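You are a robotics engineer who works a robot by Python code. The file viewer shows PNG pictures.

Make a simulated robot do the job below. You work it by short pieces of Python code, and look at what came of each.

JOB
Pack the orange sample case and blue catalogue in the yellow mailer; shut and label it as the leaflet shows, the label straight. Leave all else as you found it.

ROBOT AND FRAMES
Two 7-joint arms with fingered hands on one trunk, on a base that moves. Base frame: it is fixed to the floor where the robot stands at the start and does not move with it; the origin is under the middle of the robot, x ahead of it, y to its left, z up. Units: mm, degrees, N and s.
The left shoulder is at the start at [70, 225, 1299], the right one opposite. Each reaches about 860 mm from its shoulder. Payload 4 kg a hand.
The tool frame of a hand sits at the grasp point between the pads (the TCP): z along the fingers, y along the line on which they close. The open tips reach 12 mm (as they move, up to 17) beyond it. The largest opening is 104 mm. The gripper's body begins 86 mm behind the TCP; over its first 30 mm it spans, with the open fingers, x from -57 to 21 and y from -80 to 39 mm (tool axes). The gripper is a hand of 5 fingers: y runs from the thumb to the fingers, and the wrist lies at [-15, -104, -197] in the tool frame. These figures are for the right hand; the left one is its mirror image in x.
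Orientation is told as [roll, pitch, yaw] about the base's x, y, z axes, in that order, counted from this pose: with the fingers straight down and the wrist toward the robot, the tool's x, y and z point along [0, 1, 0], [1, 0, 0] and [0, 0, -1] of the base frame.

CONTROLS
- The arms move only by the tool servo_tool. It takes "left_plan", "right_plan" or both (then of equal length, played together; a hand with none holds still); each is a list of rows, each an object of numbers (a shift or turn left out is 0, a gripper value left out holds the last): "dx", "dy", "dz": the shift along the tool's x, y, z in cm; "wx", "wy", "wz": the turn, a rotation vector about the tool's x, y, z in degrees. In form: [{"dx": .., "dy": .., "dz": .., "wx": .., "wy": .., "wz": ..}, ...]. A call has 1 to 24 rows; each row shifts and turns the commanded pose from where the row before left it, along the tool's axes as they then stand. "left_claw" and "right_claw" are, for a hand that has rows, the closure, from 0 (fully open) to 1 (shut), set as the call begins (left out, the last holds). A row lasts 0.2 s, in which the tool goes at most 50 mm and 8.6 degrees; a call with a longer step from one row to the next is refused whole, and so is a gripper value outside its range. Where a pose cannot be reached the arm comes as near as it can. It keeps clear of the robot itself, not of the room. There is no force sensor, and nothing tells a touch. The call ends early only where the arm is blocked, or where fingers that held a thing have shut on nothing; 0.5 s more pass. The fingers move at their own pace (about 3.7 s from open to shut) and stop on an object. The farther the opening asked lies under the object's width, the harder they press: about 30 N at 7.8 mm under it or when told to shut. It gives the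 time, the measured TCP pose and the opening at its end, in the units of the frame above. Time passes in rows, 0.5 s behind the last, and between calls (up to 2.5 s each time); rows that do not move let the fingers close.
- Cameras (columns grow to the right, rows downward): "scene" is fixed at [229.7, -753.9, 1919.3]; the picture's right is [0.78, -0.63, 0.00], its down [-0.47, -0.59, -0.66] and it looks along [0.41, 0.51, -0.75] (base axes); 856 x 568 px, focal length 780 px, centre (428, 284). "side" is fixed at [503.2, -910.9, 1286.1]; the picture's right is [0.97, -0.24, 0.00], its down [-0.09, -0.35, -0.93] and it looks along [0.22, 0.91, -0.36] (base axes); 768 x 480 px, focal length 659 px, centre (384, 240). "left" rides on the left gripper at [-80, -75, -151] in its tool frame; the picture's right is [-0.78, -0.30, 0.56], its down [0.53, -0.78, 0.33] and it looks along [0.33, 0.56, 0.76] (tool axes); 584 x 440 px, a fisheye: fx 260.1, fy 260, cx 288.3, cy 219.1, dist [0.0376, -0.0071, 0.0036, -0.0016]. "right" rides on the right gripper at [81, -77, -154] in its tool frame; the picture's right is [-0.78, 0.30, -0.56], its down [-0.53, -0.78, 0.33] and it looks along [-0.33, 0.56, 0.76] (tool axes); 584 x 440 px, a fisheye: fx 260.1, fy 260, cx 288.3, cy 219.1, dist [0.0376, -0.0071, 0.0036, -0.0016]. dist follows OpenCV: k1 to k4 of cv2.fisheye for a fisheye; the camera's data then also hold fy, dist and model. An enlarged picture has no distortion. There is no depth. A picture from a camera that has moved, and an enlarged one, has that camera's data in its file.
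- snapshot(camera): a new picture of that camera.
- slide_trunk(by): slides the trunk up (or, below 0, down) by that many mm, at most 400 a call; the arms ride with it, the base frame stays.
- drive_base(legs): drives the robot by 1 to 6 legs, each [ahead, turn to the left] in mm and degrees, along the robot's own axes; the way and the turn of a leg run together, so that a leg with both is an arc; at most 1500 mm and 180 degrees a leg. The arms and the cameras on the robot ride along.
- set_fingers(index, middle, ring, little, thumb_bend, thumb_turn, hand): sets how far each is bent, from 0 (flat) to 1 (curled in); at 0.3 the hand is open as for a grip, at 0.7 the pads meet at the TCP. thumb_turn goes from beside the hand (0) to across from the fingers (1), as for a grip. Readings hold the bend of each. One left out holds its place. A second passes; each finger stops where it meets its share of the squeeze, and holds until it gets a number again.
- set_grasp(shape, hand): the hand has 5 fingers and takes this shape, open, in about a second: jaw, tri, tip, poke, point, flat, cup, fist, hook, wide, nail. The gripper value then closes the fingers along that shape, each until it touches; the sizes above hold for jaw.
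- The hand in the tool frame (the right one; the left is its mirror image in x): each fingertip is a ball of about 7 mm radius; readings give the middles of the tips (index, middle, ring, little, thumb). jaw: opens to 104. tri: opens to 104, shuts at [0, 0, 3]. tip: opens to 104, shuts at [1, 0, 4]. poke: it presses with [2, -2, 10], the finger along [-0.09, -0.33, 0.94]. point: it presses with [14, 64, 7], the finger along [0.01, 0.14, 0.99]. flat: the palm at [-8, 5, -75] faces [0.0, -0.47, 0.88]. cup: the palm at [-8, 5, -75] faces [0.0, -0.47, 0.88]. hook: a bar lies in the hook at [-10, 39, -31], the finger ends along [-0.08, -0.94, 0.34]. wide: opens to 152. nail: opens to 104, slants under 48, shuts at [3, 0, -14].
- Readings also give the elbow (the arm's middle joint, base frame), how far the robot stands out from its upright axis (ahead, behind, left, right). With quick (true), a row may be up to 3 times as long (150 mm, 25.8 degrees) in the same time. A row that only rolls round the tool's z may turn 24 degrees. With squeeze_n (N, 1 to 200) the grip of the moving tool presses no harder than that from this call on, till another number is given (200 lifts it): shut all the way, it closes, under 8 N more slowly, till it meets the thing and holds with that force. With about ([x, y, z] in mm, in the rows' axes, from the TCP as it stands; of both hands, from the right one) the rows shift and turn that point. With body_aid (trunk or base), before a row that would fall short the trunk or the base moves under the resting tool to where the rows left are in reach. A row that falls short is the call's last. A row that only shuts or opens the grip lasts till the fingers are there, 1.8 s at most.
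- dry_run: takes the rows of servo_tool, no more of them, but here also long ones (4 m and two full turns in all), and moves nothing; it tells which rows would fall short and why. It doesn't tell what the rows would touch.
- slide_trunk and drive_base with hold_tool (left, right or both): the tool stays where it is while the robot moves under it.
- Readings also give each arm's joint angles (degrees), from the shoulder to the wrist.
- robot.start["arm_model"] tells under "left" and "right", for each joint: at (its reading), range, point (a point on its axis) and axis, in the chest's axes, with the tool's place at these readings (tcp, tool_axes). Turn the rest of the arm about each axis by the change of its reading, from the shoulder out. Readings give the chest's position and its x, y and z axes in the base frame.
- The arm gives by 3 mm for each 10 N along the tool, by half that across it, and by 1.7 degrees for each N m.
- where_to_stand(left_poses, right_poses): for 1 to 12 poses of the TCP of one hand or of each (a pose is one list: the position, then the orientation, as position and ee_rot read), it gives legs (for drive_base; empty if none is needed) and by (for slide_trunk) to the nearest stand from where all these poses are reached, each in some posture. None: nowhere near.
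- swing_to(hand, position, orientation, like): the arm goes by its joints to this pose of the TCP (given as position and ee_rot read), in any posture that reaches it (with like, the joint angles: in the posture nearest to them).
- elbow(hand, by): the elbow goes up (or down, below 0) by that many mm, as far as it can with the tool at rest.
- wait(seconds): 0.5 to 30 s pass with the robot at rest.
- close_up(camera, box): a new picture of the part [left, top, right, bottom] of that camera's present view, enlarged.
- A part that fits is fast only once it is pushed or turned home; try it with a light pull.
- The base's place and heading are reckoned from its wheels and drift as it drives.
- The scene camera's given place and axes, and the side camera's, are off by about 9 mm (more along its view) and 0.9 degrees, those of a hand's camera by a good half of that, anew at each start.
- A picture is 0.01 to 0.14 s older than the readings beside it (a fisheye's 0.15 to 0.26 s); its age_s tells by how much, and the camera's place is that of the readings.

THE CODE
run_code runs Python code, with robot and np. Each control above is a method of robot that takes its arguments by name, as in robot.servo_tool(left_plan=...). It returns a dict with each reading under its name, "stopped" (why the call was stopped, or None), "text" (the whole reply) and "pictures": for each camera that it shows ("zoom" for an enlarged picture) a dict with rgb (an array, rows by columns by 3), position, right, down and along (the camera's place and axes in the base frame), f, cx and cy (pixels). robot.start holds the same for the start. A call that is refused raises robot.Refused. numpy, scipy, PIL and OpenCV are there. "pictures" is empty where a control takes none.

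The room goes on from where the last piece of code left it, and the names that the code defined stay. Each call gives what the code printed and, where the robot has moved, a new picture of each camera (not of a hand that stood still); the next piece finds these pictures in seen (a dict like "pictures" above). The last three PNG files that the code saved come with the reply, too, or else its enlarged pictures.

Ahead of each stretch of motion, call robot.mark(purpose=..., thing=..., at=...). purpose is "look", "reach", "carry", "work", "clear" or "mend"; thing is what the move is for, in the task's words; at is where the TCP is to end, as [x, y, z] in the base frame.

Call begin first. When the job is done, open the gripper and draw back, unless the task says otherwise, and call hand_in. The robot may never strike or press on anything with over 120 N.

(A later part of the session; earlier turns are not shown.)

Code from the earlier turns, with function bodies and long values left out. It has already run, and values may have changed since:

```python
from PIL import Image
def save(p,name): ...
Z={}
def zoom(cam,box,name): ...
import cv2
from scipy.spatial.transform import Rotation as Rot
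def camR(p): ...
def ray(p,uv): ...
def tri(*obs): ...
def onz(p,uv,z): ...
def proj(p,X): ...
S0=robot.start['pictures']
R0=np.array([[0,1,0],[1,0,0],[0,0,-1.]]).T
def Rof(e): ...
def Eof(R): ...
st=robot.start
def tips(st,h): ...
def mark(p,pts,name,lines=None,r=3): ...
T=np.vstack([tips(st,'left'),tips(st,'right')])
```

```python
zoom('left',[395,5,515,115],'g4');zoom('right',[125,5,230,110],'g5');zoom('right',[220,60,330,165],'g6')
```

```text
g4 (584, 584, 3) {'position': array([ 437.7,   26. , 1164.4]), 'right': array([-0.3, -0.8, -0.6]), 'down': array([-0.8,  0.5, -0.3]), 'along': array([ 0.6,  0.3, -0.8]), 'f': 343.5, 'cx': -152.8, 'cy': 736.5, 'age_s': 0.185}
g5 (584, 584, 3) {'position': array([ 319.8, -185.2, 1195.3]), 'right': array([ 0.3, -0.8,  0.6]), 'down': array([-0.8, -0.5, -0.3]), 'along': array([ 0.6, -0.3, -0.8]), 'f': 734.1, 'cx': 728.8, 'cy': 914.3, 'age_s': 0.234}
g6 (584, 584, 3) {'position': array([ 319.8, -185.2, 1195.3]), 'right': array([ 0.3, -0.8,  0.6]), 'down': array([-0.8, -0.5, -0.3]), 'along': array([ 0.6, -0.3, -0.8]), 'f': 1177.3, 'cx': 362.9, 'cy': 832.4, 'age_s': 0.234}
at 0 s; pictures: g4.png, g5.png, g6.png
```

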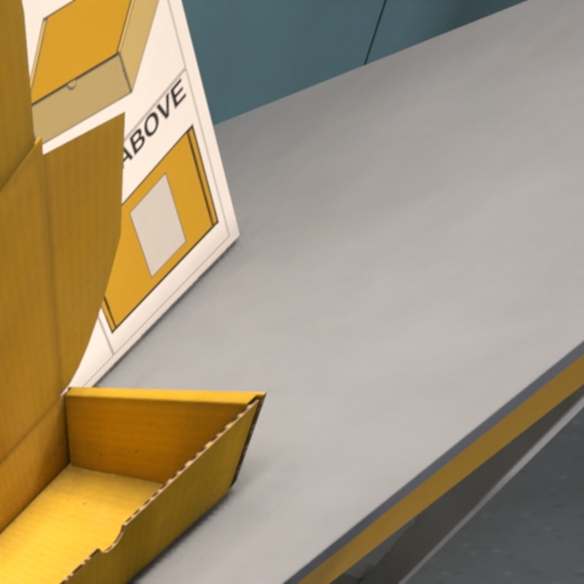

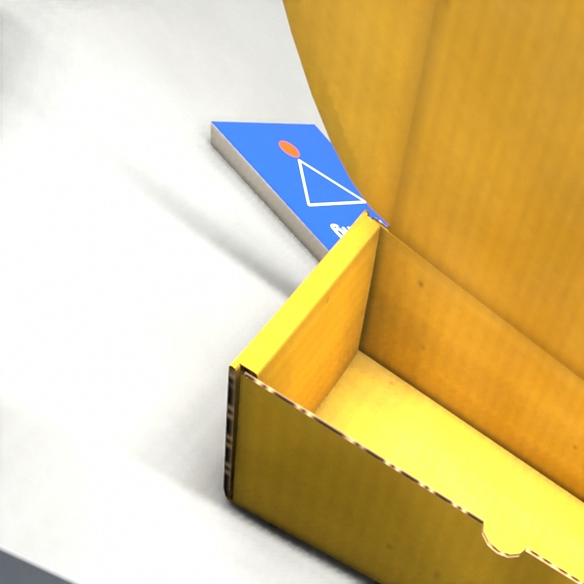

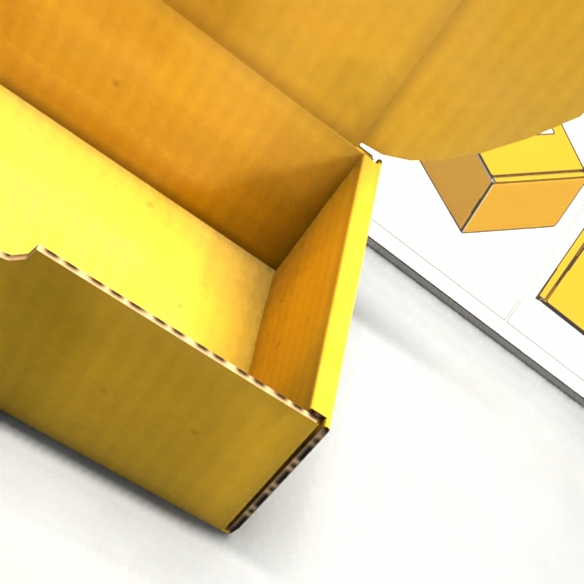

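```python
from scipy.optimize import least_squares
CAM={}
for n in ['leaf1','items','a','box_sc','s1','s2','s3','f1','f2']: Z[n]['cam']='scene'
for n in ['leaf2','b','c','box_si','above','t1','t2','t3','f3']: Z[n]['cam']='side'
for n in ['cat_l','box_l','g1','g3','g4']: Z[n]['cam']='left'
for n in ['box_r','g2','g5','g6']: Z[n]['cam']='right'
for c in S0: Z['S0'+c]=dict(S0[c],cam=c)
OBS={
'FLt':[('s1',81,382),('t1',141,406),('g3',323,404),('g5',230,366)],
'FLb':[('s1',109,535),('g3',372,505),('g5',229,498)],
'FRt':[('s2',275,417),('t2',115,209),('g4',266,393),('g6',329,430)],
'FRb':[('s2',268,542),('t2',116,463),('g6',229,533)],
'BRt':[('s2',571,107),('t2',648,90),('g6',381,161)],
'BLt':[('s1',433,79),('t1',637,324),('g3',51,210),('g5',365,210)],
'sp1':[('s1',512,158),('t1',686,401),('g3',126,173),('g5',420,284)],
'sp2':[('s1',296,241),('t1',425,387)],
'sp3':[('s1',780,382),('t2',436,82),('g3',346,15),('g6',116,83)],
'inBL':[('s1',455,242),('t2',231,15),('g5',360,349)],
'lidTL':[('s3',257,202),('t3',191,175)],
'wingL':[('s3',105,187),('t3',121,217),('cat_l',13,69)],
'wsp':[('s3',230,265),('t3',175,244)],
'wingR':[('t3',604,440),('box_sc',641,289),('g4',124,113)],
'lidTR':[('t3',496,300),('g4',40,138),('box_sc',572,218)],
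'lab1':[('items',356,212),('t1',305,67)],
'lab2':[('items',513,257),('t1',442,111)],
'lab3':[('items',385,433),('t1',184,180)],
'lfBR':[('leaf1',497,549),('leaf2',624,472),('g4',240,236),('box_r',545,474)],
'lfTL':[('leaf1',236,23),('leaf2',467,15)],
'cat1':[('cat_l',163,440),('g5',211,122)],
'cat2':[('cat_l',149,322),('g5',315,124)],
'catdot':[('cat_l',185,360),('g5',289,149)],
}
KNOWN=[(T[4],'f1',241,483),(T[0],'f1',631,300),(T[9],'f2',180,483),(T[8],'f2',692,289),(T[4],'f3',472,165),(T[0],'f3',702,156),(T[9],'f3',62,389),(T[8],'f3',424,346),(T[7],'f3',440,385),
(T[0],'g1',237,122),(T[1],'g1',201,148),(T[2],'g1',160,167),(T[4],'g1',346,482),(T[5],'g2',286,109),(T[6],'g2',322,137),(T[7],'g2',364,157),(T[9],'g2',171,489)]
cams=['scene','side','left','right']
CORR={c:np.zeros(6) for c in cams}
def cor(p,C=None):
    c=(C or CORR)[p['cam']];R=camR(p);R2=R@Rot.from_rotvec(np.radians(c[3:])).as_matrix()
    q=dict(p);q['position']=np.array(p['position'])+R@c[:3];q['right'],q['down'],q['along']=R2.T;return q
LEVEL=[['FLt','FRt','BRt','BLt'],['FLb','FRb'],['lab1','lab2','lab3'],['cat1','cat2','catdot'],['lidTL','lidTR'],['wingL','wingR']]
def BA(verbose=True):
    global CORR,PT
    names=list(OBS)
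    x0=np.concatenate([CORR[c] for c in cams]+[tri(*[(cor(Z[n]),(u,v)) for n,u,v in OBS[k]])[0] for k in names])
    nd={}
    def nrm(n,u,v):
        if (n,u,v) not in nd: nd[n,u,v]=camR(Z[n]).T@ray(Z[n],(u,v))[1]
        return nd[n,u,v]
    used={n for k in OBS for n,_,_ in OBS[k]}|{k[1] for k in KNOWN}
    def f(x,show=False):
        C={c:x[6*i:6*i+6] for i,c in enumerate(cams)};P=dict(zip(names,x[24:].reshape(-1,3)))
        Q={n:cor(Z[n],C) for n in used};r=[]
        def e(X,n,u,v):
            q=Q[n];return np.cross(X-q['position'],camR(q)@nrm(n,u,v))
        for k in names:
            es=[e(P[k],*o) for o in OBS[k]];r+=[a/0.6 for a in es]
            if show: print(k,P[k],[round(float(np.linalg.norm(a)),1) for a in es])
        for X,n,u,v in KNOWN:
            r.append(e(X,n,u,v)/1.5)
            if show: print('known',n,round(float(np.linalg.norm(e(X,n,u,v))),1),end='; ')
        for c in cams:
            s=1 if c in('scene','side') else .55
            r.append(C[c]/(s*np.array([5,5,9,.55,.55,.55])))
        for L in LEVEL:
            z=np.array([P[k][2] for k in L]);r.append((z-z.mean())/0.4)
        return np.concatenate(r)
    s=least_squares(f,x0,loss='soft_l1',f_scale=2)
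    CORR={c:s.x[6*i:6*i+6] for i,c in enumerate(cams)};PT=dict(zip(names,s.x[24:].reshape(-1,3)))
    f(s.x,verbose);print();print({c:np.round(CORR[c],2).tolist() for c in cams})
BA()
```

```text
FLt [602.8  -5.6 922.8] [0.2, 0.0, 0.4, 0.5]
FLb [603.8  -6.8 851.2] [0.4, 0.2, 0.3]
FRt [ 654.7 -238.2  922.7] [0.1, 0.1, 0.5, 0.6]
FRb [ 654.3 -237.2  851.2] [0.5, 0.4, 0.1]
BRt [ 805.4 -204.6  922.7] [0.4, 0.1, 0.3]
BLt [752.4  27.4 922.8] [0.4, 0.5, 0.3, 0.5]
sp1 [758.5  -3.7 909.3] [0.2, 0.3, 0.2, 0.2]
sp2 [684.    3.2 918. ] [0.1, 0.1]
sp3 [ 780.8 -105.5  882.8] [0.1, 0.2, 0.2, 0.3]
inBL [751.2  17.3 855.2] [1.2, 0.4, 0.7]
lidTL [ 755.6   15.4 1071.7] [0.1, 0.1]
wingL [ 741.9   76.  1042.3] [0.3, 0.5, 0.1]
wsp [ 751.8   25.4 1041.7] [0.0, 0.0]
wingR [ 815.  -251.9 1042.3] [0.1, 0.1, 0.2]
lidTR [ 802.1 -191.4 1071.7] [0.1, 0.5, 0.6]
lab1 [702.3 314.6 923.9] [0.1, 0.1]
lab2 [739.4 248.2 923.9] [0.1, 0.2]
lab3 [641.3 191.3 923.8] [0.2, 0.2]
lfBR [ 910.7 -443.4  853.8] [0.2, 0.3, 0.4, 0.4]
lfTL [ 981.6   -5.1 1112.5] [0.2, 0.2]
cat1 [811.4 145.1 860.8] [0.1, 0.1]
cat2 [882.9 129.7 860.8] [0.2, 0.2]
catdot [844.1 121.1 860.7] [0.1, 0.2]
known f1 1.1; known f1 2.0; known f2 1.4; known f2 0.9; known f3 1.2; known f3 1.6; known f3 0.6; known f3 0.3; known f3 0.2; known g1 0.7; known g1 0.5; known g1 0.4; known g1 1.3; known g2 1.4; known g2 0.2; known g2 0.9; known g2 2.1; 
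{'scene': [-9.23, -1.67, 19.8, -0.03, -0.06, -0.3], 'side': [0.97, 8.63, 8.37, -0.25, 0.18, -0.19], 'left': [-3.56, 1.39, -13.73, -0.37, 0.1, -0.47], 'right': [1.78, -0.47, -1.24, -0.08, 0.07, -0.57]}
at 0 s; pictures: none, as the robot has not moved
```

```python
def C(n): return cor(Z[n])
def zoom(cam,box,name,sv=True):
    r=robot.close_up(camera=cam,box=box)
    p=r['pictures']['zoom']; p['cam']=cam; Z[name]=p
    if sv: save(p,name+'.png')
    return p
print('label4',onz(C('t1'),(47,130),923.9))
for uv in [(163,440),(149,322),(373,315),(352,232)]: print('cat',onz(C('cat_l'),uv,860.8))
print('cat bottom',onz(C('cat_l'),(178,454),851),onz(C('cat_l'),(384,332),851))
for n,a,b in [('dBL',(345,167),(322,46)),('dBR',(587,236),(538,115)),('dFR',(470,395),(300,177)),('dFRb',(486,516),(301,378)),('dBRb',(599,360),(538,310))]:
    print(n,*tri((C('items'),a),(C('t1'),b)))
for z in (866,870,874):
    print(z,[onz(C('items'),uv,z) for uv in [(174,76),(290,74),(273,199),(151,200)]])
print('case bottom',onz(C('items'),(157,225),851),onz(C('items'),(274,223),851))
print('leaflet TR',tri((C('leaf1'),(668,244)),(cor(Z['S0right']),(423,60))))
# table edge
print('edge',[onz(C('S0scene'),uv,851) for uv in [(300,363),(500,520),(130,240),(293,70),(836,349)]])
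# leaflet label place
src=np.float32([(296,66),(571,218),(443,431),(188,252)]);dst=np.float32([(0,0),(238.5,0),(238.5,154),(0,154)])
H=cv2.getPerspectiveTransform(src,dst)
print(cv2.perspectiveTransform(np.float32([[(387,152),(475,203),(386,353),(302,296),(296,326),(319,342)]]),H))
H2=np.array([[3,0,40],[0,3,40],[0,0,1]])@H
Image.fromarray(cv2.warpPerspective(np.asarray(Z['above']['rgb']).astype(np.uint8),H2,(800,545))).save('ab.png')
zoom('scene',[200,130,290,195],'case')
zoom('side',[165,95,365,195],'far')
```

```text
label4 [603.5 257.1 923.9]
cat [811.5 145.  860.8]
cat [882.6 129.6 860.8]
cat [790.6  43.4 860.8]
cat [838.6  33.1 860.8]
cat bottom [809.8 144.7 851. ] [789.9  43.9 851. ]
dBL [713.8 343.7 923.2] [0.3, 0.3]
dBR [772.1 241.1 922.5] [0.2, 0.2]
dFR [679.9 189.5 922.7] [0.4, 0.4]
dFRb [678.2 189.9 851.7] [0.2, 0.2]
dBRb [771.4 241.8 849.7] [0.7, 0.7]
866 [array([712.9, 514.2, 866. ]), array([756.8, 481.2, 866. ]), array([704.7, 408.1, 866. ]), array([660.6, 442.2, 866. ])]
870 [array([711. , 509.4, 870. ]), array([754.8, 476.5, 870. ]), array([702.9, 403.7, 870. ]), array([659. , 437.7, 870. ])]
874 [array([709.2, 504.6, 874. ]), array([752.8, 471.8, 874. ]), array([701.1, 399.3, 874. ]), array([657.3, 433.2, 874. ])]
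case bottom [660.4 442.1 851. ] [703.4 409.7 851. ]
leaflet TR (array([1055.3, -415.9, 1114.3]), [0.6, 0.6])
edge [array([533.2, -26.7, 851. ]), array([ 608.6, -433.1,  851. ]), array([435.4, 410.9, 851. ]), array([972.7, 693.8, 851. ]), array([1249.4, -560.3,  851. ])]
[[[101.   20.9]
  [176.9  21.3]
  [177.1 133.7]
  [100.9 133.8]
  [108.8 153. ]
  [130.3 152.9]]]
at 0 s; pictures: ab.png, case.png, far.png
```

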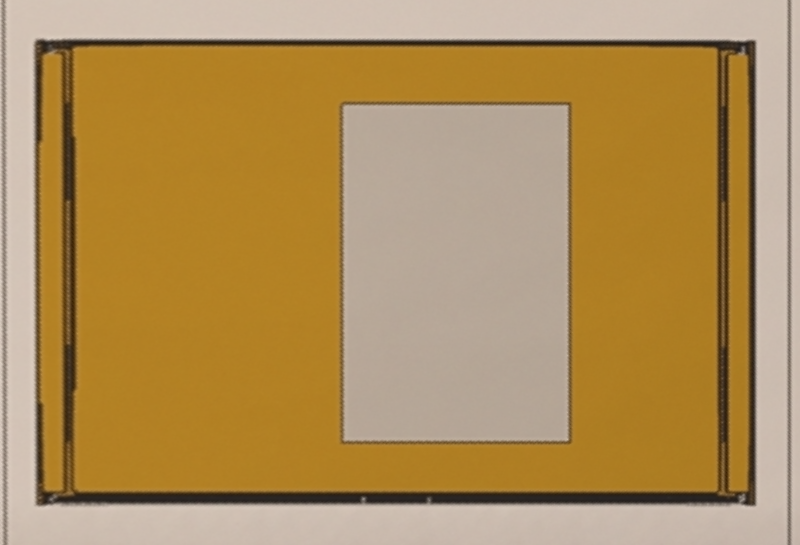

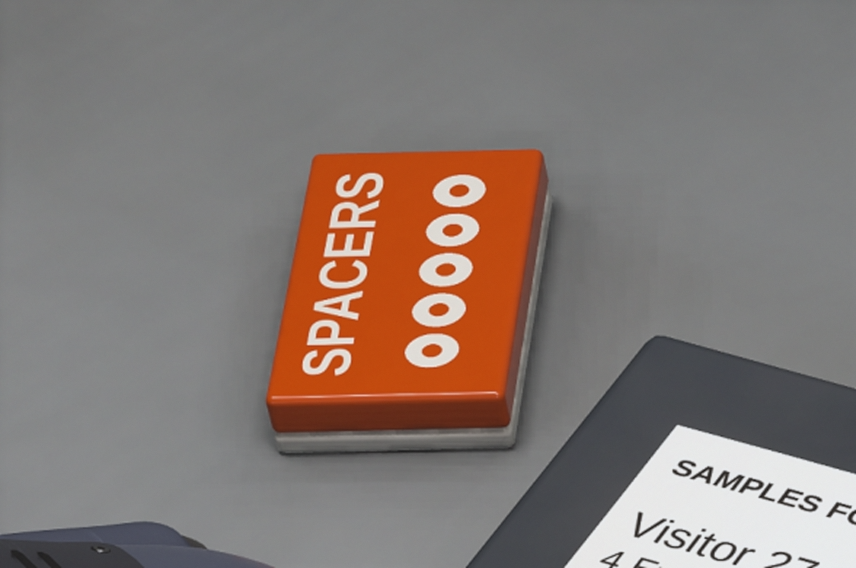

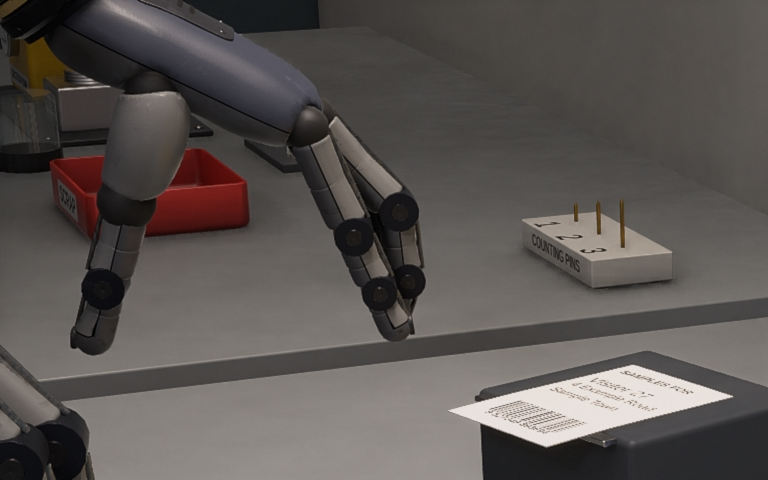

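```python
AM=robot.start['arm_model']
def FK(h,q):
    m=AM[h];R=np.eye(3);t=np.zeros(3);pts=[]
    for i in range(7):
        p=np.array(m['point'][i]);a=np.array(m['axis'][i]);a=a/np.linalg.norm(a)
        pts.append(R@p+t)
        Ri=Rot.from_rotvec(a*np.radians(q[i]-m['at'][i])).as_matrix()
        t=R@(p-Ri@p)+t;R=R@Ri
    return R@np.array(m['tcp'])+t,R@np.array(m['tool_axes']).T,np.array(pts)
for h in('left','right'):
    P=np.array(AM[h]['point']);print(np.linalg.norm(P[3]-P[1]),np.linalg.norm(P[5]-P[3]))
    for e in(2,30,60,90,120,144):
        q=list(AM[h]['at']);q[3]=e;pp=FK(h,q)[2];print(e,round(np.linalg.norm(pp[5]-pp[1])),end='; ')
    print()
Lp=np.array(st['left_position']);LR=Rof(st['left_ee_rot'])
for n,a,b in [('iMCP',(499,142),(308,127)),('iPIP',(578,244),(353,237)),('iDIP',(615,289),(379,293)),('tIP',(262,438),(101,289)),('tMCP',(260,330),(127,205)),('tCMC',(283,200),(150,95))]:
    X,e=tri((C('f1'),a),(C('far'),b));print(n,(X-Lp)@LR,e)
X,e=tri((C('S0scene'),(127,184)),(C('S0side'),(141,31)));print('wrist',(X-Lp)@LR,e)
X,e=tri((C('S0scene'),(181,233)),(C('S0side'),(153,60)));print('cam',(X-Lp)@LR,e)
cs=C('case')
b1,b2=onz(cs,(277,453),851),onz(cs,(514,448),851);print(b1,b2,onz(cs,(552,207),851))
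for z in(871,873,875,877): 
    c=np.array([onz(cs,uv,z) for uv in [(313,154),(543,149),(508,393),(266,398)]]);print(z,c[:,:2].ravel(),c.mean(0),np.linalg.norm(c[0]-c[1]),np.linalg.norm(c[2]-c[1]),np.degrees(np.arctan2(*(c[1]-c[2]+c[0]-c[3])[1::-1])))
zoom('scene',[0,130,330,420],'legs');zoom('side',[0,0,300,260],'hands')
```

```text
330.6735852770826 310.63826229233257
2 641; 30 629; 60 574; 90 481; 120 355; 144 237; 
330.58643347844753 310.5863648005173
2 641; 30 628; 60 574; 90 481; 120 355; 144 237; 
iMCP [-11.8  30.5 -79.3] [0.6, 0.6]
iPIP [-15.7  44.2 -36.1] [0.2, 0.2]
iDIP [-14.5  52.5 -12.6] [0.2, 0.2]
tIP [-11.1 -52.8 -19.8] [0.5, 0.5]
tMCP [ -4.6 -41.4 -50.2] [0.9, 0.9]
tCMC [-10.2 -28.  -93.4] [0.1, 0.1]
wrist [  13.2 -104.4 -199.2] [0.2, 0.2]
cam [ -83.8  -83.6 -169.6] [1.0, 1.0]
[659.5 441.5 851. ] [703.2 409.  851. ] [754.4 478.5 851. ]
871 [710.1 507.5 753.7 475.3 702.8 404.5 658.7 437.3] [706.3 456.1 871. ] 54.158552881874414 87.22339105651021 54.01524029568604
873 [709.2 505.1 752.7 472.9 701.9 402.3 657.8 435. ] [705.4 453.8 873. ] 54.05384319312041 87.05475408887327 54.01524029568601
875 [708.3 502.7 751.7 470.6 701.  400.  657.  432.7] [704.5 451.5 875. ] 53.949133504366 86.88611712123625 54.01524029568601
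877 [707.4 500.3 750.7 468.3 700.  397.8 656.2 430.5] [703.6 449.2 877. ] 53.844423815612 86.71748015359942 54.01524029568608
at 0 s; pictures: legs.png, hands.png
```

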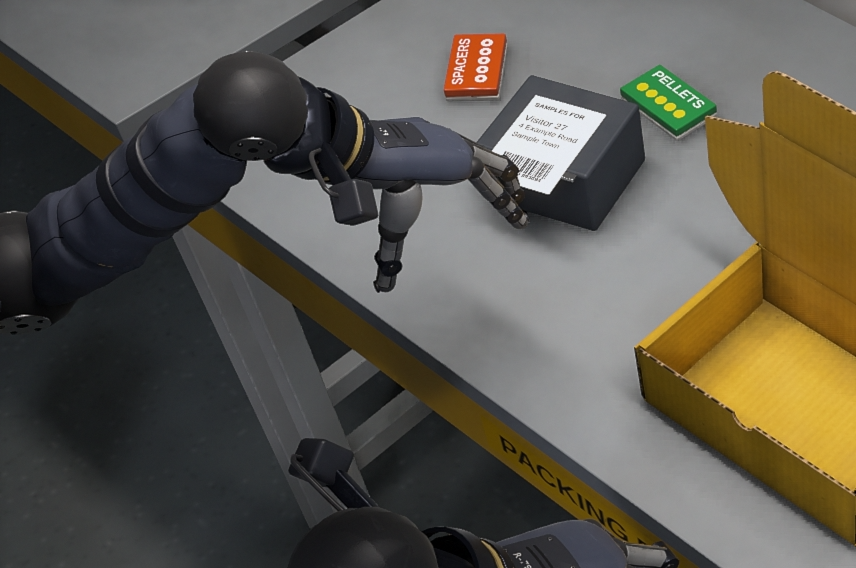

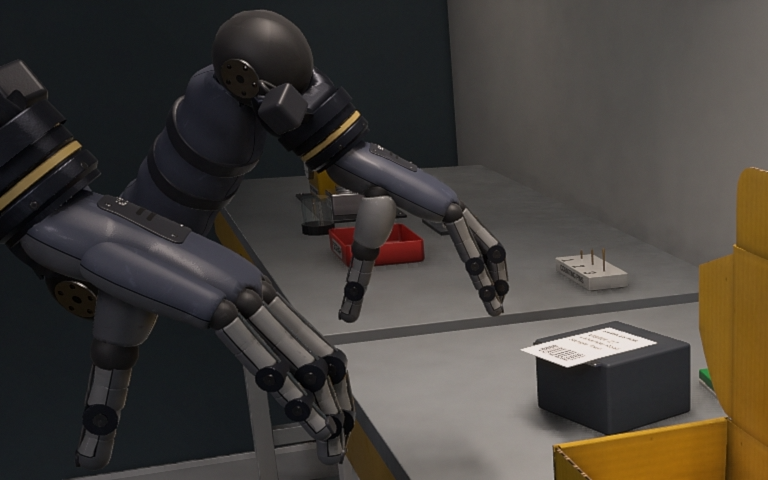

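```python
def Rz(a): return Rot.from_euler('z',a,degrees=True).as_matrix()
def Rax(ax,a): ax=np.array(ax,float);return Rot.from_rotvec(ax/np.linalg.norm(ax)*np.radians(a)).as_matrix()
BOX=dict(c=np.array([703.8,-105.2,0]),yaw=12.55)
def B(u,v,z): return BOX['c']+Rz(BOX['yaw'])@np.array([u,v,z],float)
def toB(X): return (np.array(X)-BOX['c'])@Rz(BOX['yaw'])
def BR(e): return Rz(BOX['yaw'])@Rof(e)
def Ryz(y,z):
    y=np.array(y,float);z=np.array(z,float);z/=np.linalg.norm(z);y-=z*(y@z);y/=np.linalg.norm(y);return np.array([np.cross(y,z),y,z]).T
def _rot(a,t):
    K=np.array([[0,-a[2],a[1]],[a[2],0,-a[0]],[-a[1],a[0],0]]);return np.eye(3)+np.sin(t)*K+(1-np.cos(t))*K@K
_M={h:(np.array(AM[h]['point']),np.array(AM[h]['axis'])/np.linalg.norm(AM[h]['axis'],axis=1)[:,None],np.array(AM[h]['at']),np.array(AM[h]['tcp']),np.array(AM[h]['tool_axes']).T,np.array(AM[h]['range'])) for h in AM if h in('left','right')}
def FKJ(h,q):
    P,A,at,tcp,TA,_=_M[h];R=np.eye(3);t=np.zeros(3);pts=[];ax=[]
    for i in range(7):
        pts.append(R@P[i]+t);ax.append(R@A[i]);Ri=_rot(A[i],np.radians(q[i]-at[i]));t=R@(P[i]-Ri@P[i])+t;R=R@Ri
    p=R@tcp+t;pts=np.array(pts);ax=np.array(ax)
    return p,R@TA,pts,np.vstack([np.cross(ax,p-pts).T,ax.T*200])
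def IK(h,p,R,stand,q0=None,it=120):
    x,y,hd,zc=stand;Rc=Rz(hd);pc=Rc.T@(np.array(p)-[x,y,zc]);Rt=Rc.T@R;rg=_M[h][5]
    q=np.array(q0 if q0 is not None else _M[h][2],float);mid=rg.mean(1);half=(rg[:,1]-rg[:,0])/2
    for k in range(it):
        pp,RR,pts,J=FKJ(h,q);e=np.concatenate([pc-pp,Rot.from_matrix(Rt@RR.T).as_rotvec()*200]);n=np.linalg.norm(e)
        Ji=J.T@np.linalg.inv(J@J.T+100*np.eye(6));g=-((q-mid)/half)**7*0.15*(k<it-10)
        q=np.clip(q+np.degrees(Ji@(e*min(1,40/max(n,1e-9)))+(np.eye(7)-Ji@J)@g),rg[:,0]+1,rg[:,1]-1)
    return q,n,Rc@pts[3]+[x,y,zc],np.min(np.minimum(q-rg[:,0],rg[:,1]-q))
RB=Rz(BOX['yaw'])
poses=[('case','left',[704,452,859],Rof([0,0,-36])),('casepl','left',B(5,-5,864),BR([0,0,0])),('caseover','left',B(-10,0,980),BR([0,0,0])),
('cat','left',[831,88,861],Rof([0,0,-102])),('catup','left',[831,150,960],Rof([0,0,-102])),('catpl','left',B(-4,0,885),BR([0,0,-90])),
('flap','left',B(35,30,1090),BR([0,-30,0])),('flap2','left',B(-15,30,1020),BR([0,-30,0])),
('wL','left',B(30,150,1025),RB@Ryz([1,0,0],[0,-1,0])),('wL2','left',B(-25,85,1025),RB@Ryz([1,0,0],[0,-1,0])),
('wR','right',B(30,-150,1025),RB@Ryz([1,0,0],[0,1,0])),('wR2','right',B(-25,-85,1025),RB@Ryz([1,0,0],[0,1,0])),
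('lab','left',[632,230,924],Rof([0,-55,30])),('labpl','left',B(-45,-20,950),BR([0,-55,0])),('labR','right',[632,230,924],Rof([0,-55,30])),('labplR','right',B(-45,-20,950),BR([0,-55,0]))]
for stand in [(230,0,0,1299),(250,-60,0,1299),(*B(-430,60,0)[:2],12.5,1299)]:
    print(stand,toB([stand[0],stand[1],0]))
    for n,h,p,R in poses:
        q,e,el,m=IK(h,p,R,stand);print('  ',n,np.round(q),round(e,1),el,round(m))
# wing outline
def onplane(p,uv,X0,n):
    o,d=ray(p,uv);return o+d*((np.array(X0)-o)@n)/(d@n)
U=RB[:,0]
print([toB(PT[k]) for k in ['FLt','FRt','BRt','BLt','lidTL','lidTR','wingL','wingR','sp1','sp2','sp3','inBL']])
for uv in [(13,69),(145,217),(215,234),(270,243),(320,240),(360,228),(392,204)]: print(toB(onplane(C('cat_l'),uv,B(75.5,0,0),U)))
for uv in [(300,66),(770,318),(263,95)]: print('flap',toB(onplane(C('s3'),uv,B(75.5,0,0),U)))
```

```text
(230, 0, 0, 1299) [-439.6  205.6    0. ]
   case [  1.  53.  -3.  83.  81. -57. -49.] 0.0 [ 323.1  487.7 1099.5] 58
   casepl [ 34.  -6. -69.  80.  -7. -92.  79.] 0.0 [ 490.4  170.6 1034.4] 17
   caseover [  34.  -12.  -58.   95.  -13. -109.   66.] 0.0 [ 485.6  142.5 1038.3] 6
   cat [ 56.  11. -52.  38.  85. -78. -90.] 0.0 [ 576.9  274.3 1125.5] 34
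   catup [ 63.  26. -59.  55.  97. -83. -81.] 0.0 [ 575.1  353.6 1168.5] 32
   catpl [ 41.   9. -62.  84.  52. -62. -20.] 0.0 [ 523.8  259.2 1058.3] 32
   flap [ 25. -14. -55. 107. -49. -98.  48.] 0.0 [ 444.1  128.9 1017.5] 9
   flap2 [ 12. -12. -61. 106. -58. -92.  55.] 0.0 [374.9 138.7 988.9] 11
   wL [-11.  14. -12. 113.  82. -26.  22.] 0.0 [258.1 301.6 980.1] 31
   wL2 [-13.  12. -25. 117.  58. -15.  38.] 0.0 [243.6 288.1 979.4] 27
   wR [ 18.  24.  10.  68. 109. -82.   2.] 0.0 [ 411.6 -363.5 1020.6] 33
   wR2 [  3.  20.  12.  90. 108. -77.   7.] 0.0 [ 335.8 -342.6  992.3] 38
   lab [-20.  22. -38. 114. -90. -73.  97.] 0.0 [ 206.2  338.6 1003. ] 30
   labpl [  9. -14. -73.  76. -87. -86.  88.] 0.0 [354.7 129.2 987.4] 9
   labR [  9.  -3. -73.  84. -86. -43.  93.] 0.0 [ 355.5 -189.4  975.2] 20
   labplR [-31.   6.  -9. 120. -21.   4.  21.] 0.0 [ 147.9 -256.7 1007.2] 24
(250, -60, 0, 1299) [-433.1  142.7    0. ]
   case [ -1.  54.   4.  75.  87. -61. -61.] 0.0 [ 336.   433.  1105.9] 54
   casepl [ 19.  -2. -54.  94. -20. -92.  64.] 0.0 [437.6 135.5 991.6] 21
   caseover [  16.  -13.  -45.  108.  -30. -106.   45.] 0.0 [420.9  74.3 997.6] 9
   cat [ 52.  22. -53.  49.  88. -79. -90.] 0.0 [ 574.3  271.6 1116.8] 36
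   catup [ 61.  35. -60.  61. 100. -84. -84.] 0.0 [ 570.5  339.3 1172. ] 31
   catpl [ 35.  18. -57.  95.  52. -65. -22.] 0.0 [ 512.7  249.9 1044.2] 41
   flap [ 16. -10. -50. 120. -51. -94.  39.] 0.0 [420.   91.2 992.8] 13
   flap2 [  2.  -7. -56. 119. -61. -87.  49.] 0.0 [344.3 110.4 973.9] 16
   wL [-17.  13.   1. 115.  91. -37.  14.] 0.0 [246.7 237.2 984.8] 29
   wL2 [-20.  18. -17. 121.  81. -18.  20.] 0.0 [229.9 262.  996. ] 23
   wR [ 12.  19.   9.  81. 105. -77.   6.] 0.0 [ 403.1 -395.1  998.8] 38
   wR2 [ -2.  16.   8.  99. 103. -71.   9.] 0.0 [ 331.  -377.1  981.8] 39
   lab [-26.  32. -33. 117. -87. -73. 103.] 0.0 [ 207.7  329.5 1035. ] 27
   labpl [  0.  -5. -68.  90. -93. -81.  85.] 0.0 [329.2 120.3 971.6] 18
   labR [ 15. -12. -83.  73. -82. -53.  96.] 0.0 [ 402.4 -198.5  990.9] 11
   labplR [-35.  -4. -14. 119. -33.   6.  21.] 0.0 [ 149.  -256.3 1017.5] 19
(np.float64(271.03660420826844), np.float64(-140.06894410229725), 12.5, 1299) [-430.   60.    0.]
   case [ 32.  46. -16.  49.  83. -71. -76.] 0.0 [ 376.2  352.2 1110.1] 44
   casepl [ 18.   1. -58.  99. -16. -88.  57.] 0.0 [401.5 106.3 987.8] 24
   caseover [  15.  -10.  -49.  113.  -24. -104.   39.] 0.0 [398.7  44.4 990.7] 11
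   cat [  60.    8.  -57.   27.   88.  -84. -106.] 0.0 [ 569.4  185.  1146.2] 25
   catup [ 69.  21. -67.  41. 102. -90. -99.] 0.0 [ 558.9  256.3 1193.3] 25
   catpl [ 38.  17. -61.  94.  60. -67. -33.] 0.0 [ 472.8  217.2 1051.9] 40
   flap [ 15.  -6. -52. 126. -41. -90.  35.] 0.0 [397.6  67.2 987.5] 17
   flap2 [  1.  -1. -57. 126. -51. -81.  43.] 0.0 [311.1  79.  969.4] 18
   wL [ -8.  12.   2. 107.  94. -52.  13.] 0.0 [253.2 155.7 976.2] 35
   wL2 [-16.  13. -10. 117.  89. -39.  13.] 0.0 [206.7 149.5 983.9] 27
   wR [ -5.  15.  19.  99. 102. -70.   9.] 0.0 [ 398.4 -434.5  981.2] 38
   wR2 [-17.  11.  14. 113. 100. -61.   9.] 0.0 [ 329.8 -427.6  984.4] 31
   lab [-24.  34. -26. 115. -86. -55. 107.] 0.0 [ 155.6  244.1 1036.7] 29
   labpl [ -2.   4. -71. 100. -91. -71.  85.] 0.0 [284.2  97.8 968.5] 27
   labR [ 21. -19. -85.  61. -77. -65. 100.] 0.0 [ 467.1 -197.4 1013.9] 4
   labplR [-21.  23. -48. 119. -95. -52.  93.] 0.0 [ 316.7 -475.9 1004.2] 25
[array([-77. , 119.2, 922.8]), array([ -76.8, -119.1,  922.7]), array([  77.6, -119.1,  922.7]), array([ 76.2, 118.9, 922.8]), array([  76.8,  106.5, 1071.7]), array([  77.2, -105.5, 1071.7]), array([  76.6,  168.6, 1042.3]), array([  76.7, -167.3, 1042.3]), array([ 75.4,  87.2, 909.3]), array([  4.2, 110.1, 918. ]), array([ 75.1, -17. , 882.8]), array([ 72.9, 109.3, 855.2])]
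[  75.5  168.7 1042.9]
[ 75.5 168.7 987.6]
[ 75.5 156.5 966.2]
[ 75.5 145.4 949.2]
[ 75.5 132.6 935.8]
[ 75.5 120.3 927.4]
[ 75.5 107.8 924.5]
flap [  75.5   86.6 1135. ]
flap [  75.5  -74.9 1136. ]
flap [  75.5  101.  1116.6]
at 0 s; pictures: none, as the robot has not moved
```

```python
from scipy.interpolate import PchipInterpolator
from scipy.spatial.transform import Slerp
ST=dict(robot.start)
def pose(h): return np.array(ST[h+'_position'],float),Rof(ST[h+'_ee_rot'])
def upd(r,show=True):
    ST.update({k:v for k,v in r.items() if k!='pictures'})
    if show:
        print('t',r.get('t'),'stopped',r.get('stopped'))
        for h in('left','right'):
            print(' ',h,ST[h+'_position'],'B',toB(ST[h+'_position']),ST[h+'_ee_rot'],'open',ST[h+'_opening'],'q',ST[h+'_joint angles'],'el',ST[h+'_elbow'])
    return r
def dense(wps):
    P=np.array([w[0] for w in wps],float);Rs=Rot.from_matrix([w[1] for w in wps])
    d=np.maximum(np.linalg.norm(np.diff(P,axis=0),axis=1),np.degrees((Rs[:-1].inv()*Rs[1:]).magnitude())*4)+1e-3
    s=np.r_[0,np.cumsum(d)];t=np.linspace(0,s[-1],400)
    return PchipInterpolator(s,P)(t),Slerp(s,Rs)(t)
def path(wps,v=42,w=7.8,n=None,ease=(1,1)):
    P,Rs=dense(wps)
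    c=np.r_[0,np.cumsum(np.maximum(np.linalg.norm(np.diff(P,axis=0),axis=1)/v,np.degrees((Rs[:-1].inv()*Rs[1:]).magnitude())/w)+1e-9)]
    m=(c[1:]+c[:-1])/2;sp=np.ones_like(m)
    if ease[0]: sp=np.minimum(sp,np.sqrt(0.08+m/ease[0]))
    if ease[1]: sp=np.minimum(sp,np.sqrt(0.04+(c[-1]-m)/ease[1]))
    tt=np.r_[0,np.cumsum(np.diff(c)/sp)]
    n=n or max(1,int(np.ceil(tt[-1])))
    k=np.interp(np.arange(1,n+1)/n*tt[-1],tt,np.arange(400));sl=Slerp(np.arange(400),Rs)
    return [(np.array([np.interp(i,np.arange(400),P[:,j]) for j in range(3)]),sl(min(i,399)).as_matrix()) for i in k]
def rows(start,ps):
    out=[];p,R=start
    for p2,R2 in ps:
        d=R.T@(np.array(p2)-p)/10;w=Rot.from_matrix(R.T@R2).as_rotvec(degrees=True)
        out.append(dict(zip(['dx','dy','dz','wx','wy','wz'],[round(float(x),4) for x in(*d,*w)])));p,R=np.array(p2),R2
    return out
def plan(left=None,right=None,**k):
    W={h:[pose(h)]+list(w) for h,w in(('left',left),('right',right)) if w is not None}
    n=k.pop('n',None) or max(len(path(w,**k)) for w in W.values())
    return {h:path(w,n=n,**k) for h,w in W.items()}
def dry(PL):
    r=robot.dry_run(**{h+'_plan':rows(pose(h),PL[h][:24]) for h in PL});print(len(list(PL.values())[0]),'rows;',r['text'][:700]);return r
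def run(PL,show=True,**kw):
    RW={h:rows(pose(h),PL[h]) for h in PL};n=len(list(RW.values())[0])
    for i in range(0,n,24):
        r=upd(robot.servo_tool(**{h+'_plan':RW[h][i:i+24] for h in RW},**kw),show)
        if r.get('stopped'): print(r['text']);break
    for h in PL: print('  err',h,np.array(ST[h+'_position'])-PL[h][-1][0])
    return r
def snap(cam,name,sv=False):
    p=robot.snapshot(camera=cam)['pictures'][cam];p['cam']=cam;Z[name]=p
    if sv: save(p,name+'.png')
    return p
RstopR=RB@Rz(-35)@Ryz([1,0,0],[0,1,0])
PL=plan(left=[([472,452,965],Rof([0,0,-36]))],right=[([310,-370,1010],RstopR)])
dry(PL);
print(IK('right',[310,-370,1010],RstopR,(0,0,0,1299)),IK('left',[472,452,965],Rof([0,0,-36]),(0,0,0,1299)))
```

```text
13 rows; every row is in reach
left fingertips at the last pose, as now bent (base frame): [[516.0, 414.0, 963.0], [526.0, 427.0, 962.0], [537.0, 440.0, 966.0], [543.0, 454.0, 985.0], [424.0, 487.0, 964.0]]
right fingertips at the last pose, as now bent (base frame): [[364.0, -389.0, 1016.0], [365.0, -389.0, 999.0], [363.0, -393.0, 982.0], [354.0, -409.0, 967.0], [255.0, -346.0, 1010.0]]
(array([-25.6,   5.7,  53.6, 104.4, 113.2, -79.3,   2.6]), np.float64(3.1847286498503776e-13), array([ -60.6, -273.7,  999.3]), np.float64(28.7004992549715)) (array([ -0.9,  60.1,   6.2,  94.4,  82.6, -66.7, -38.6]), np.float64(2.938572695032032e-13), array([  87.1,  512.3, 1136.1]), np.float64(48.2962972748265))
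at 0 s; pictures: scene, side
```

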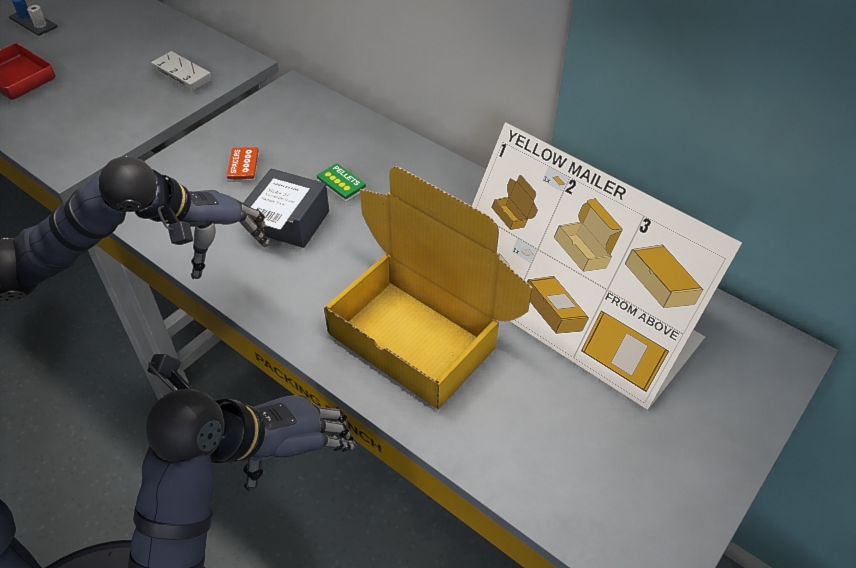

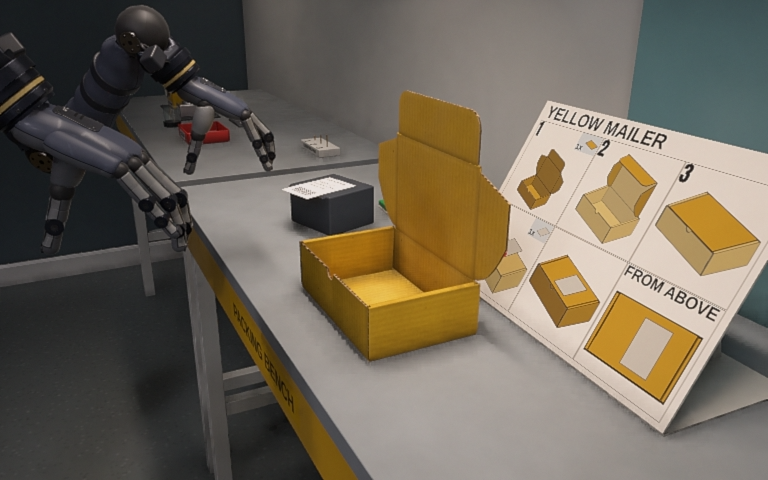

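```python
robot.mark(purpose='reach',thing='orange sample case',at=[702,452,965])
run(PL,left_claw=0.2)
r=upd(robot.drive_base(legs=[[230,0]]));print(r['text'])
snap('left','L1',True)
```

```text
t 3.1 stopped None
  left [471.7, 454.2, 965.9] B [-105.   596.5  965.9] [-0.2, 0.0, -35.8] open 84.1 q [2.0, 51.3, 13.0, 94.2, 74.9, -76.3, -40.4] el [95.5, 487.1, 1096.7]
  right [308.2, -369.0, 1009.8] B [-443.5 -171.5 1009.8] [90.0, -0.3, -22.5] open 103.7 q [-33.2, 11.7, 46.8, 104.2, 122.1, -70.5, -2.8] el [-93.2, -305.2, 1026.0]
  err left [-0.3  2.2  0.9]
  err right [-1.8  1.  -0.2]
t 5.2 stopped None
  left [703.7, 450.7, 965.1] B [120.7 542.6 965.1] [-0.1, 0.3, -36.0] open 84.1 q [2.0, 51.3, 13.0, 94.3, 74.8, -76.3, -40.3] el [327.4, 485.5, 1098.4]
  right [535.7, -371.7, 1009.2] B [-222.  -223.6 1009.2] [90.0, -0.2, -22.6] open 103.7 q [-33.2, 11.7, 46.8, 104.4, 122.0, -70.4, -2.7] el [132.4, -309.2, 1023.8]
t: 5.2
left_position: [703.7, 450.7, 965.1]
left_ee_rot: [-0.1, 0.3, -36.0]
left_opening: 84.1
left_shape: jaw
left_bend: [0.38, 0.38, 0.38, 0.39, 0.38, 0.98]
left_fingertips: [[-5.4, 48.8, 3.8], [10.8, 47.6, 4.0], [27.0, 48.7, 0.1], [43.0, 49.9, -15.0], [-0.2, -48.9, 3.1]]
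left_joint angles: [2.0, 51.3, 13.0, 94.3, 74.8, -76.3, -40.3]
left_elbow: [327.4, 485.5, 1098.4]
right_position: [535.7, -371.7, 1009.2]
right_ee_rot: [90.0, -0.2, -22.6]
right_opening: 103.7
right_shape: jaw
right_bend: [0.3, 0.3, 0.3, 0.3, 0.3, 0.97]
right_fingertips: [[5.4, 58.4, 2.5], [-10.8, 59.0, 4.5], [-28.0, 59.0, -0.3], [-42.9, 56.6, -19.2], [0.5, -58.7, 1.8]]
right_joint angles: [-33.2, 11.7, 46.8, 104.4, 122.0, -70.4, -2.7]
right_elbow: [132.4, -309.2, 1023.8]
trunk travel left (down, up): [-794.0, 146.0]
robot x, y, heading: [228.1, -5.4, -0.4]
stands out: [550.0, 270.0, 580.0, 564.0]
chest position: [229.6, -0.3, 1298.5]
chest axes: [[1.0, -0.0049, -0.0014], [0.0049, 1.0, -0.0001], [0.0014, 0.0001, 1.0]]
at 5 s; pictures: scene, right, left, side, L1.png
```

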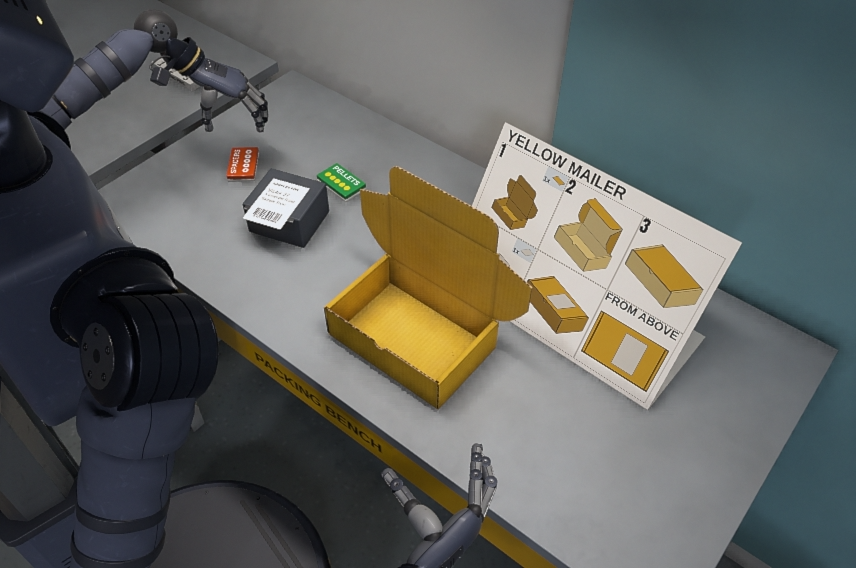

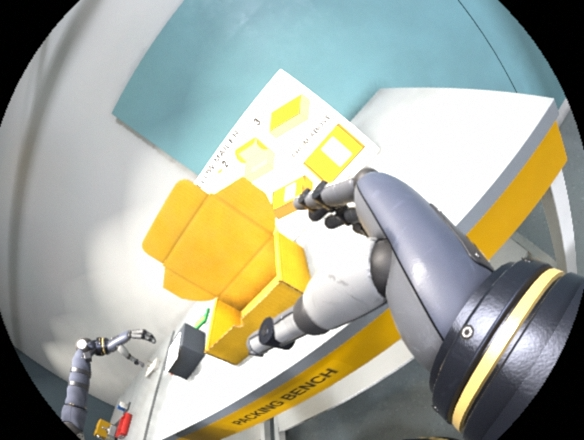

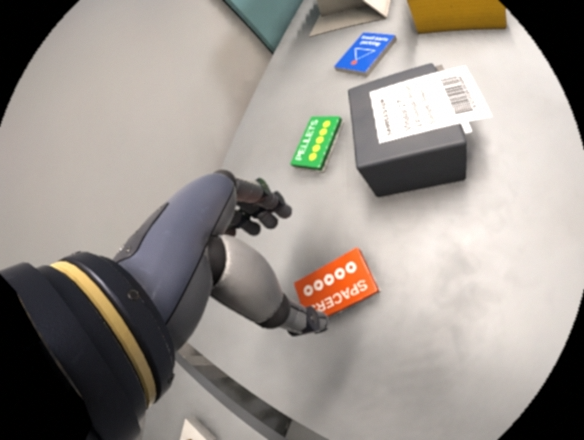

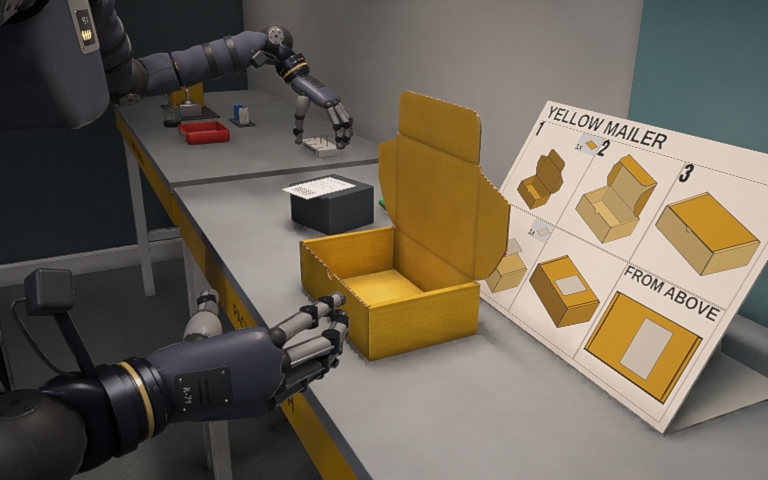

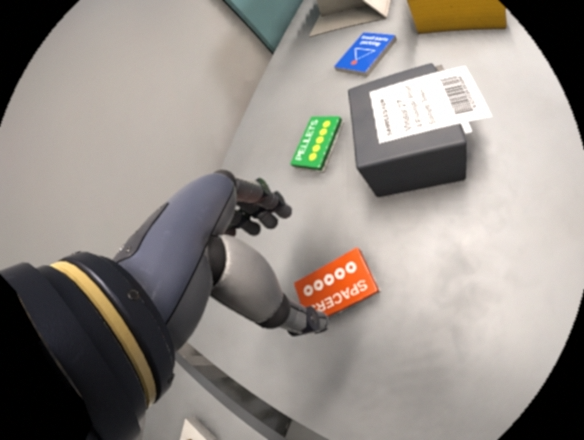

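```python
T2=np.vstack([tips(ST,'left'),tips(ST,'right')])
zoom('left',[260,190,400,340],'h1');zoom('left',[345,50,505,200],'h2');zoom('left',[305,5,420,90],'h3')
print(proj(C('h1'),T2[:5]))
print(proj(C('h2'),[PT[k] for k in('lab1','lab2','lab3')]),proj(C('h3'),[PT[k] for k in('cat1','cat2','catdot')]))
```

```text
[[114.3  79.9]
 [ 66.7 117.6]
 [  9.1 141.9]
 [-77.3 152.1]
 [234.8 482.3]]
[[ 91.9 417.2]
 [ 79.8 287.5]
 [393.3 150.3]] [[257.7 468.3]
 [127.1 454. ]
 [211.8 427.7]]
at 5 s; pictures: h1.png, h2.png, h3.png
```

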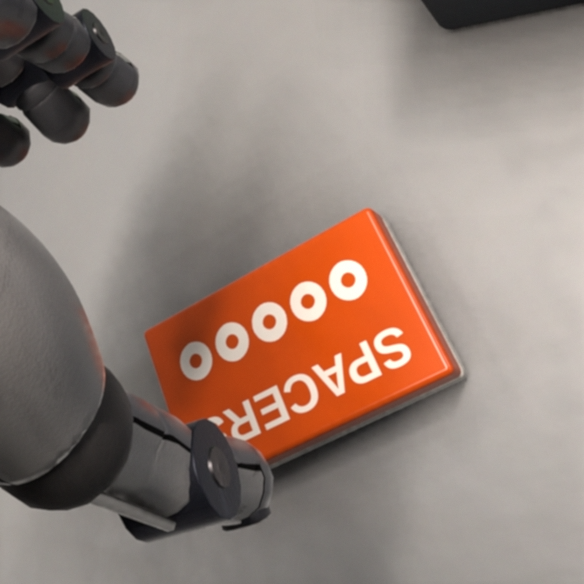

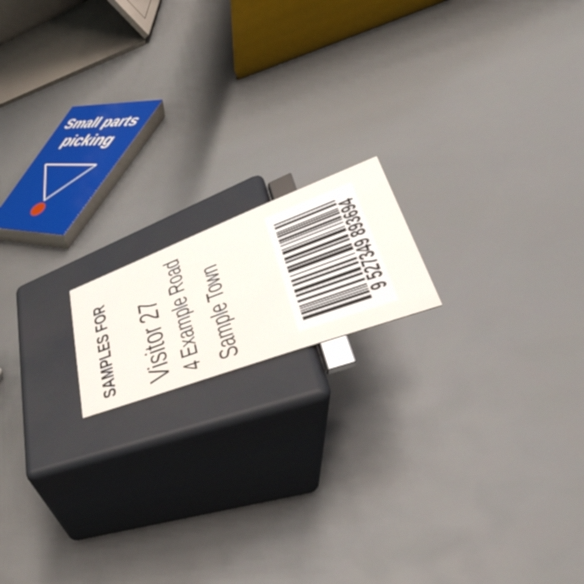

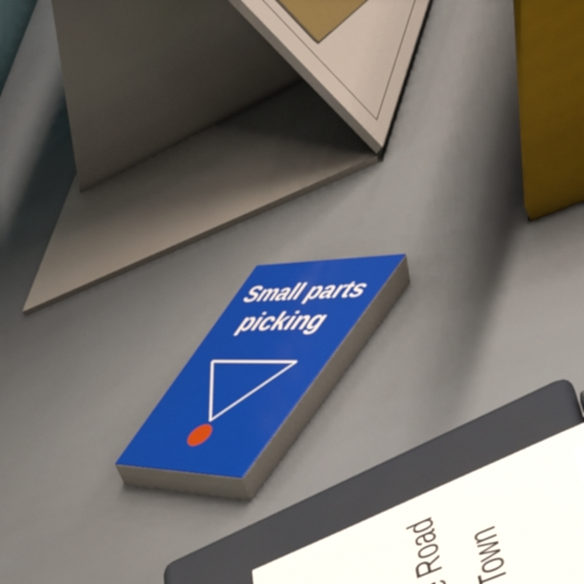

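```python
zoom('scene',[180,70,300,165],'h4');zoom('side',[260,80,380,160],'h5');zoom('scene',[370,435,510,530],'h6')
for n in['h4','h5','h6']: mark(C(n),T2,n+'.png');print(proj(C(n),T2))
```

```text
[[ 546.3  347.9]
 [ 547.5  317.6]
 [ 553.7  277.4]
 [ 555.   209.7]
 [ 244.   342.9]
 [1845.8 2269. ]
 [1842.  2297.3]
 [1845.3 2354.9]
 [1859.  2465.8]
 [1315.5 2421.5]]
[[ 500.7  394.3]
 [ 517.8  384.8]
 [ 540.3  364.6]
 [ 562.2  313.6]
 [ 258.1  363. ]
 [ 479.8 1325.1]
 [ 489.5 1417.5]
 [ 485.4 1535.4]
 [ 443.8 1687.9]
 [-280.1 1303.2]]
[[ -649.4 -1834.4]
 [ -648.2 -1864.7]
 [ -642.  -1904.9]
 [ -640.7 -1972.6]
 [ -951.7 -1839.4]
 [  650.1    86.7]
 [  646.3   115. ]
 [  649.6   172.6]
 [  663.3   283.5]
 [  119.8   239.2]]
at 5 s; pictures: h4.png, h5.png, h6.png
```

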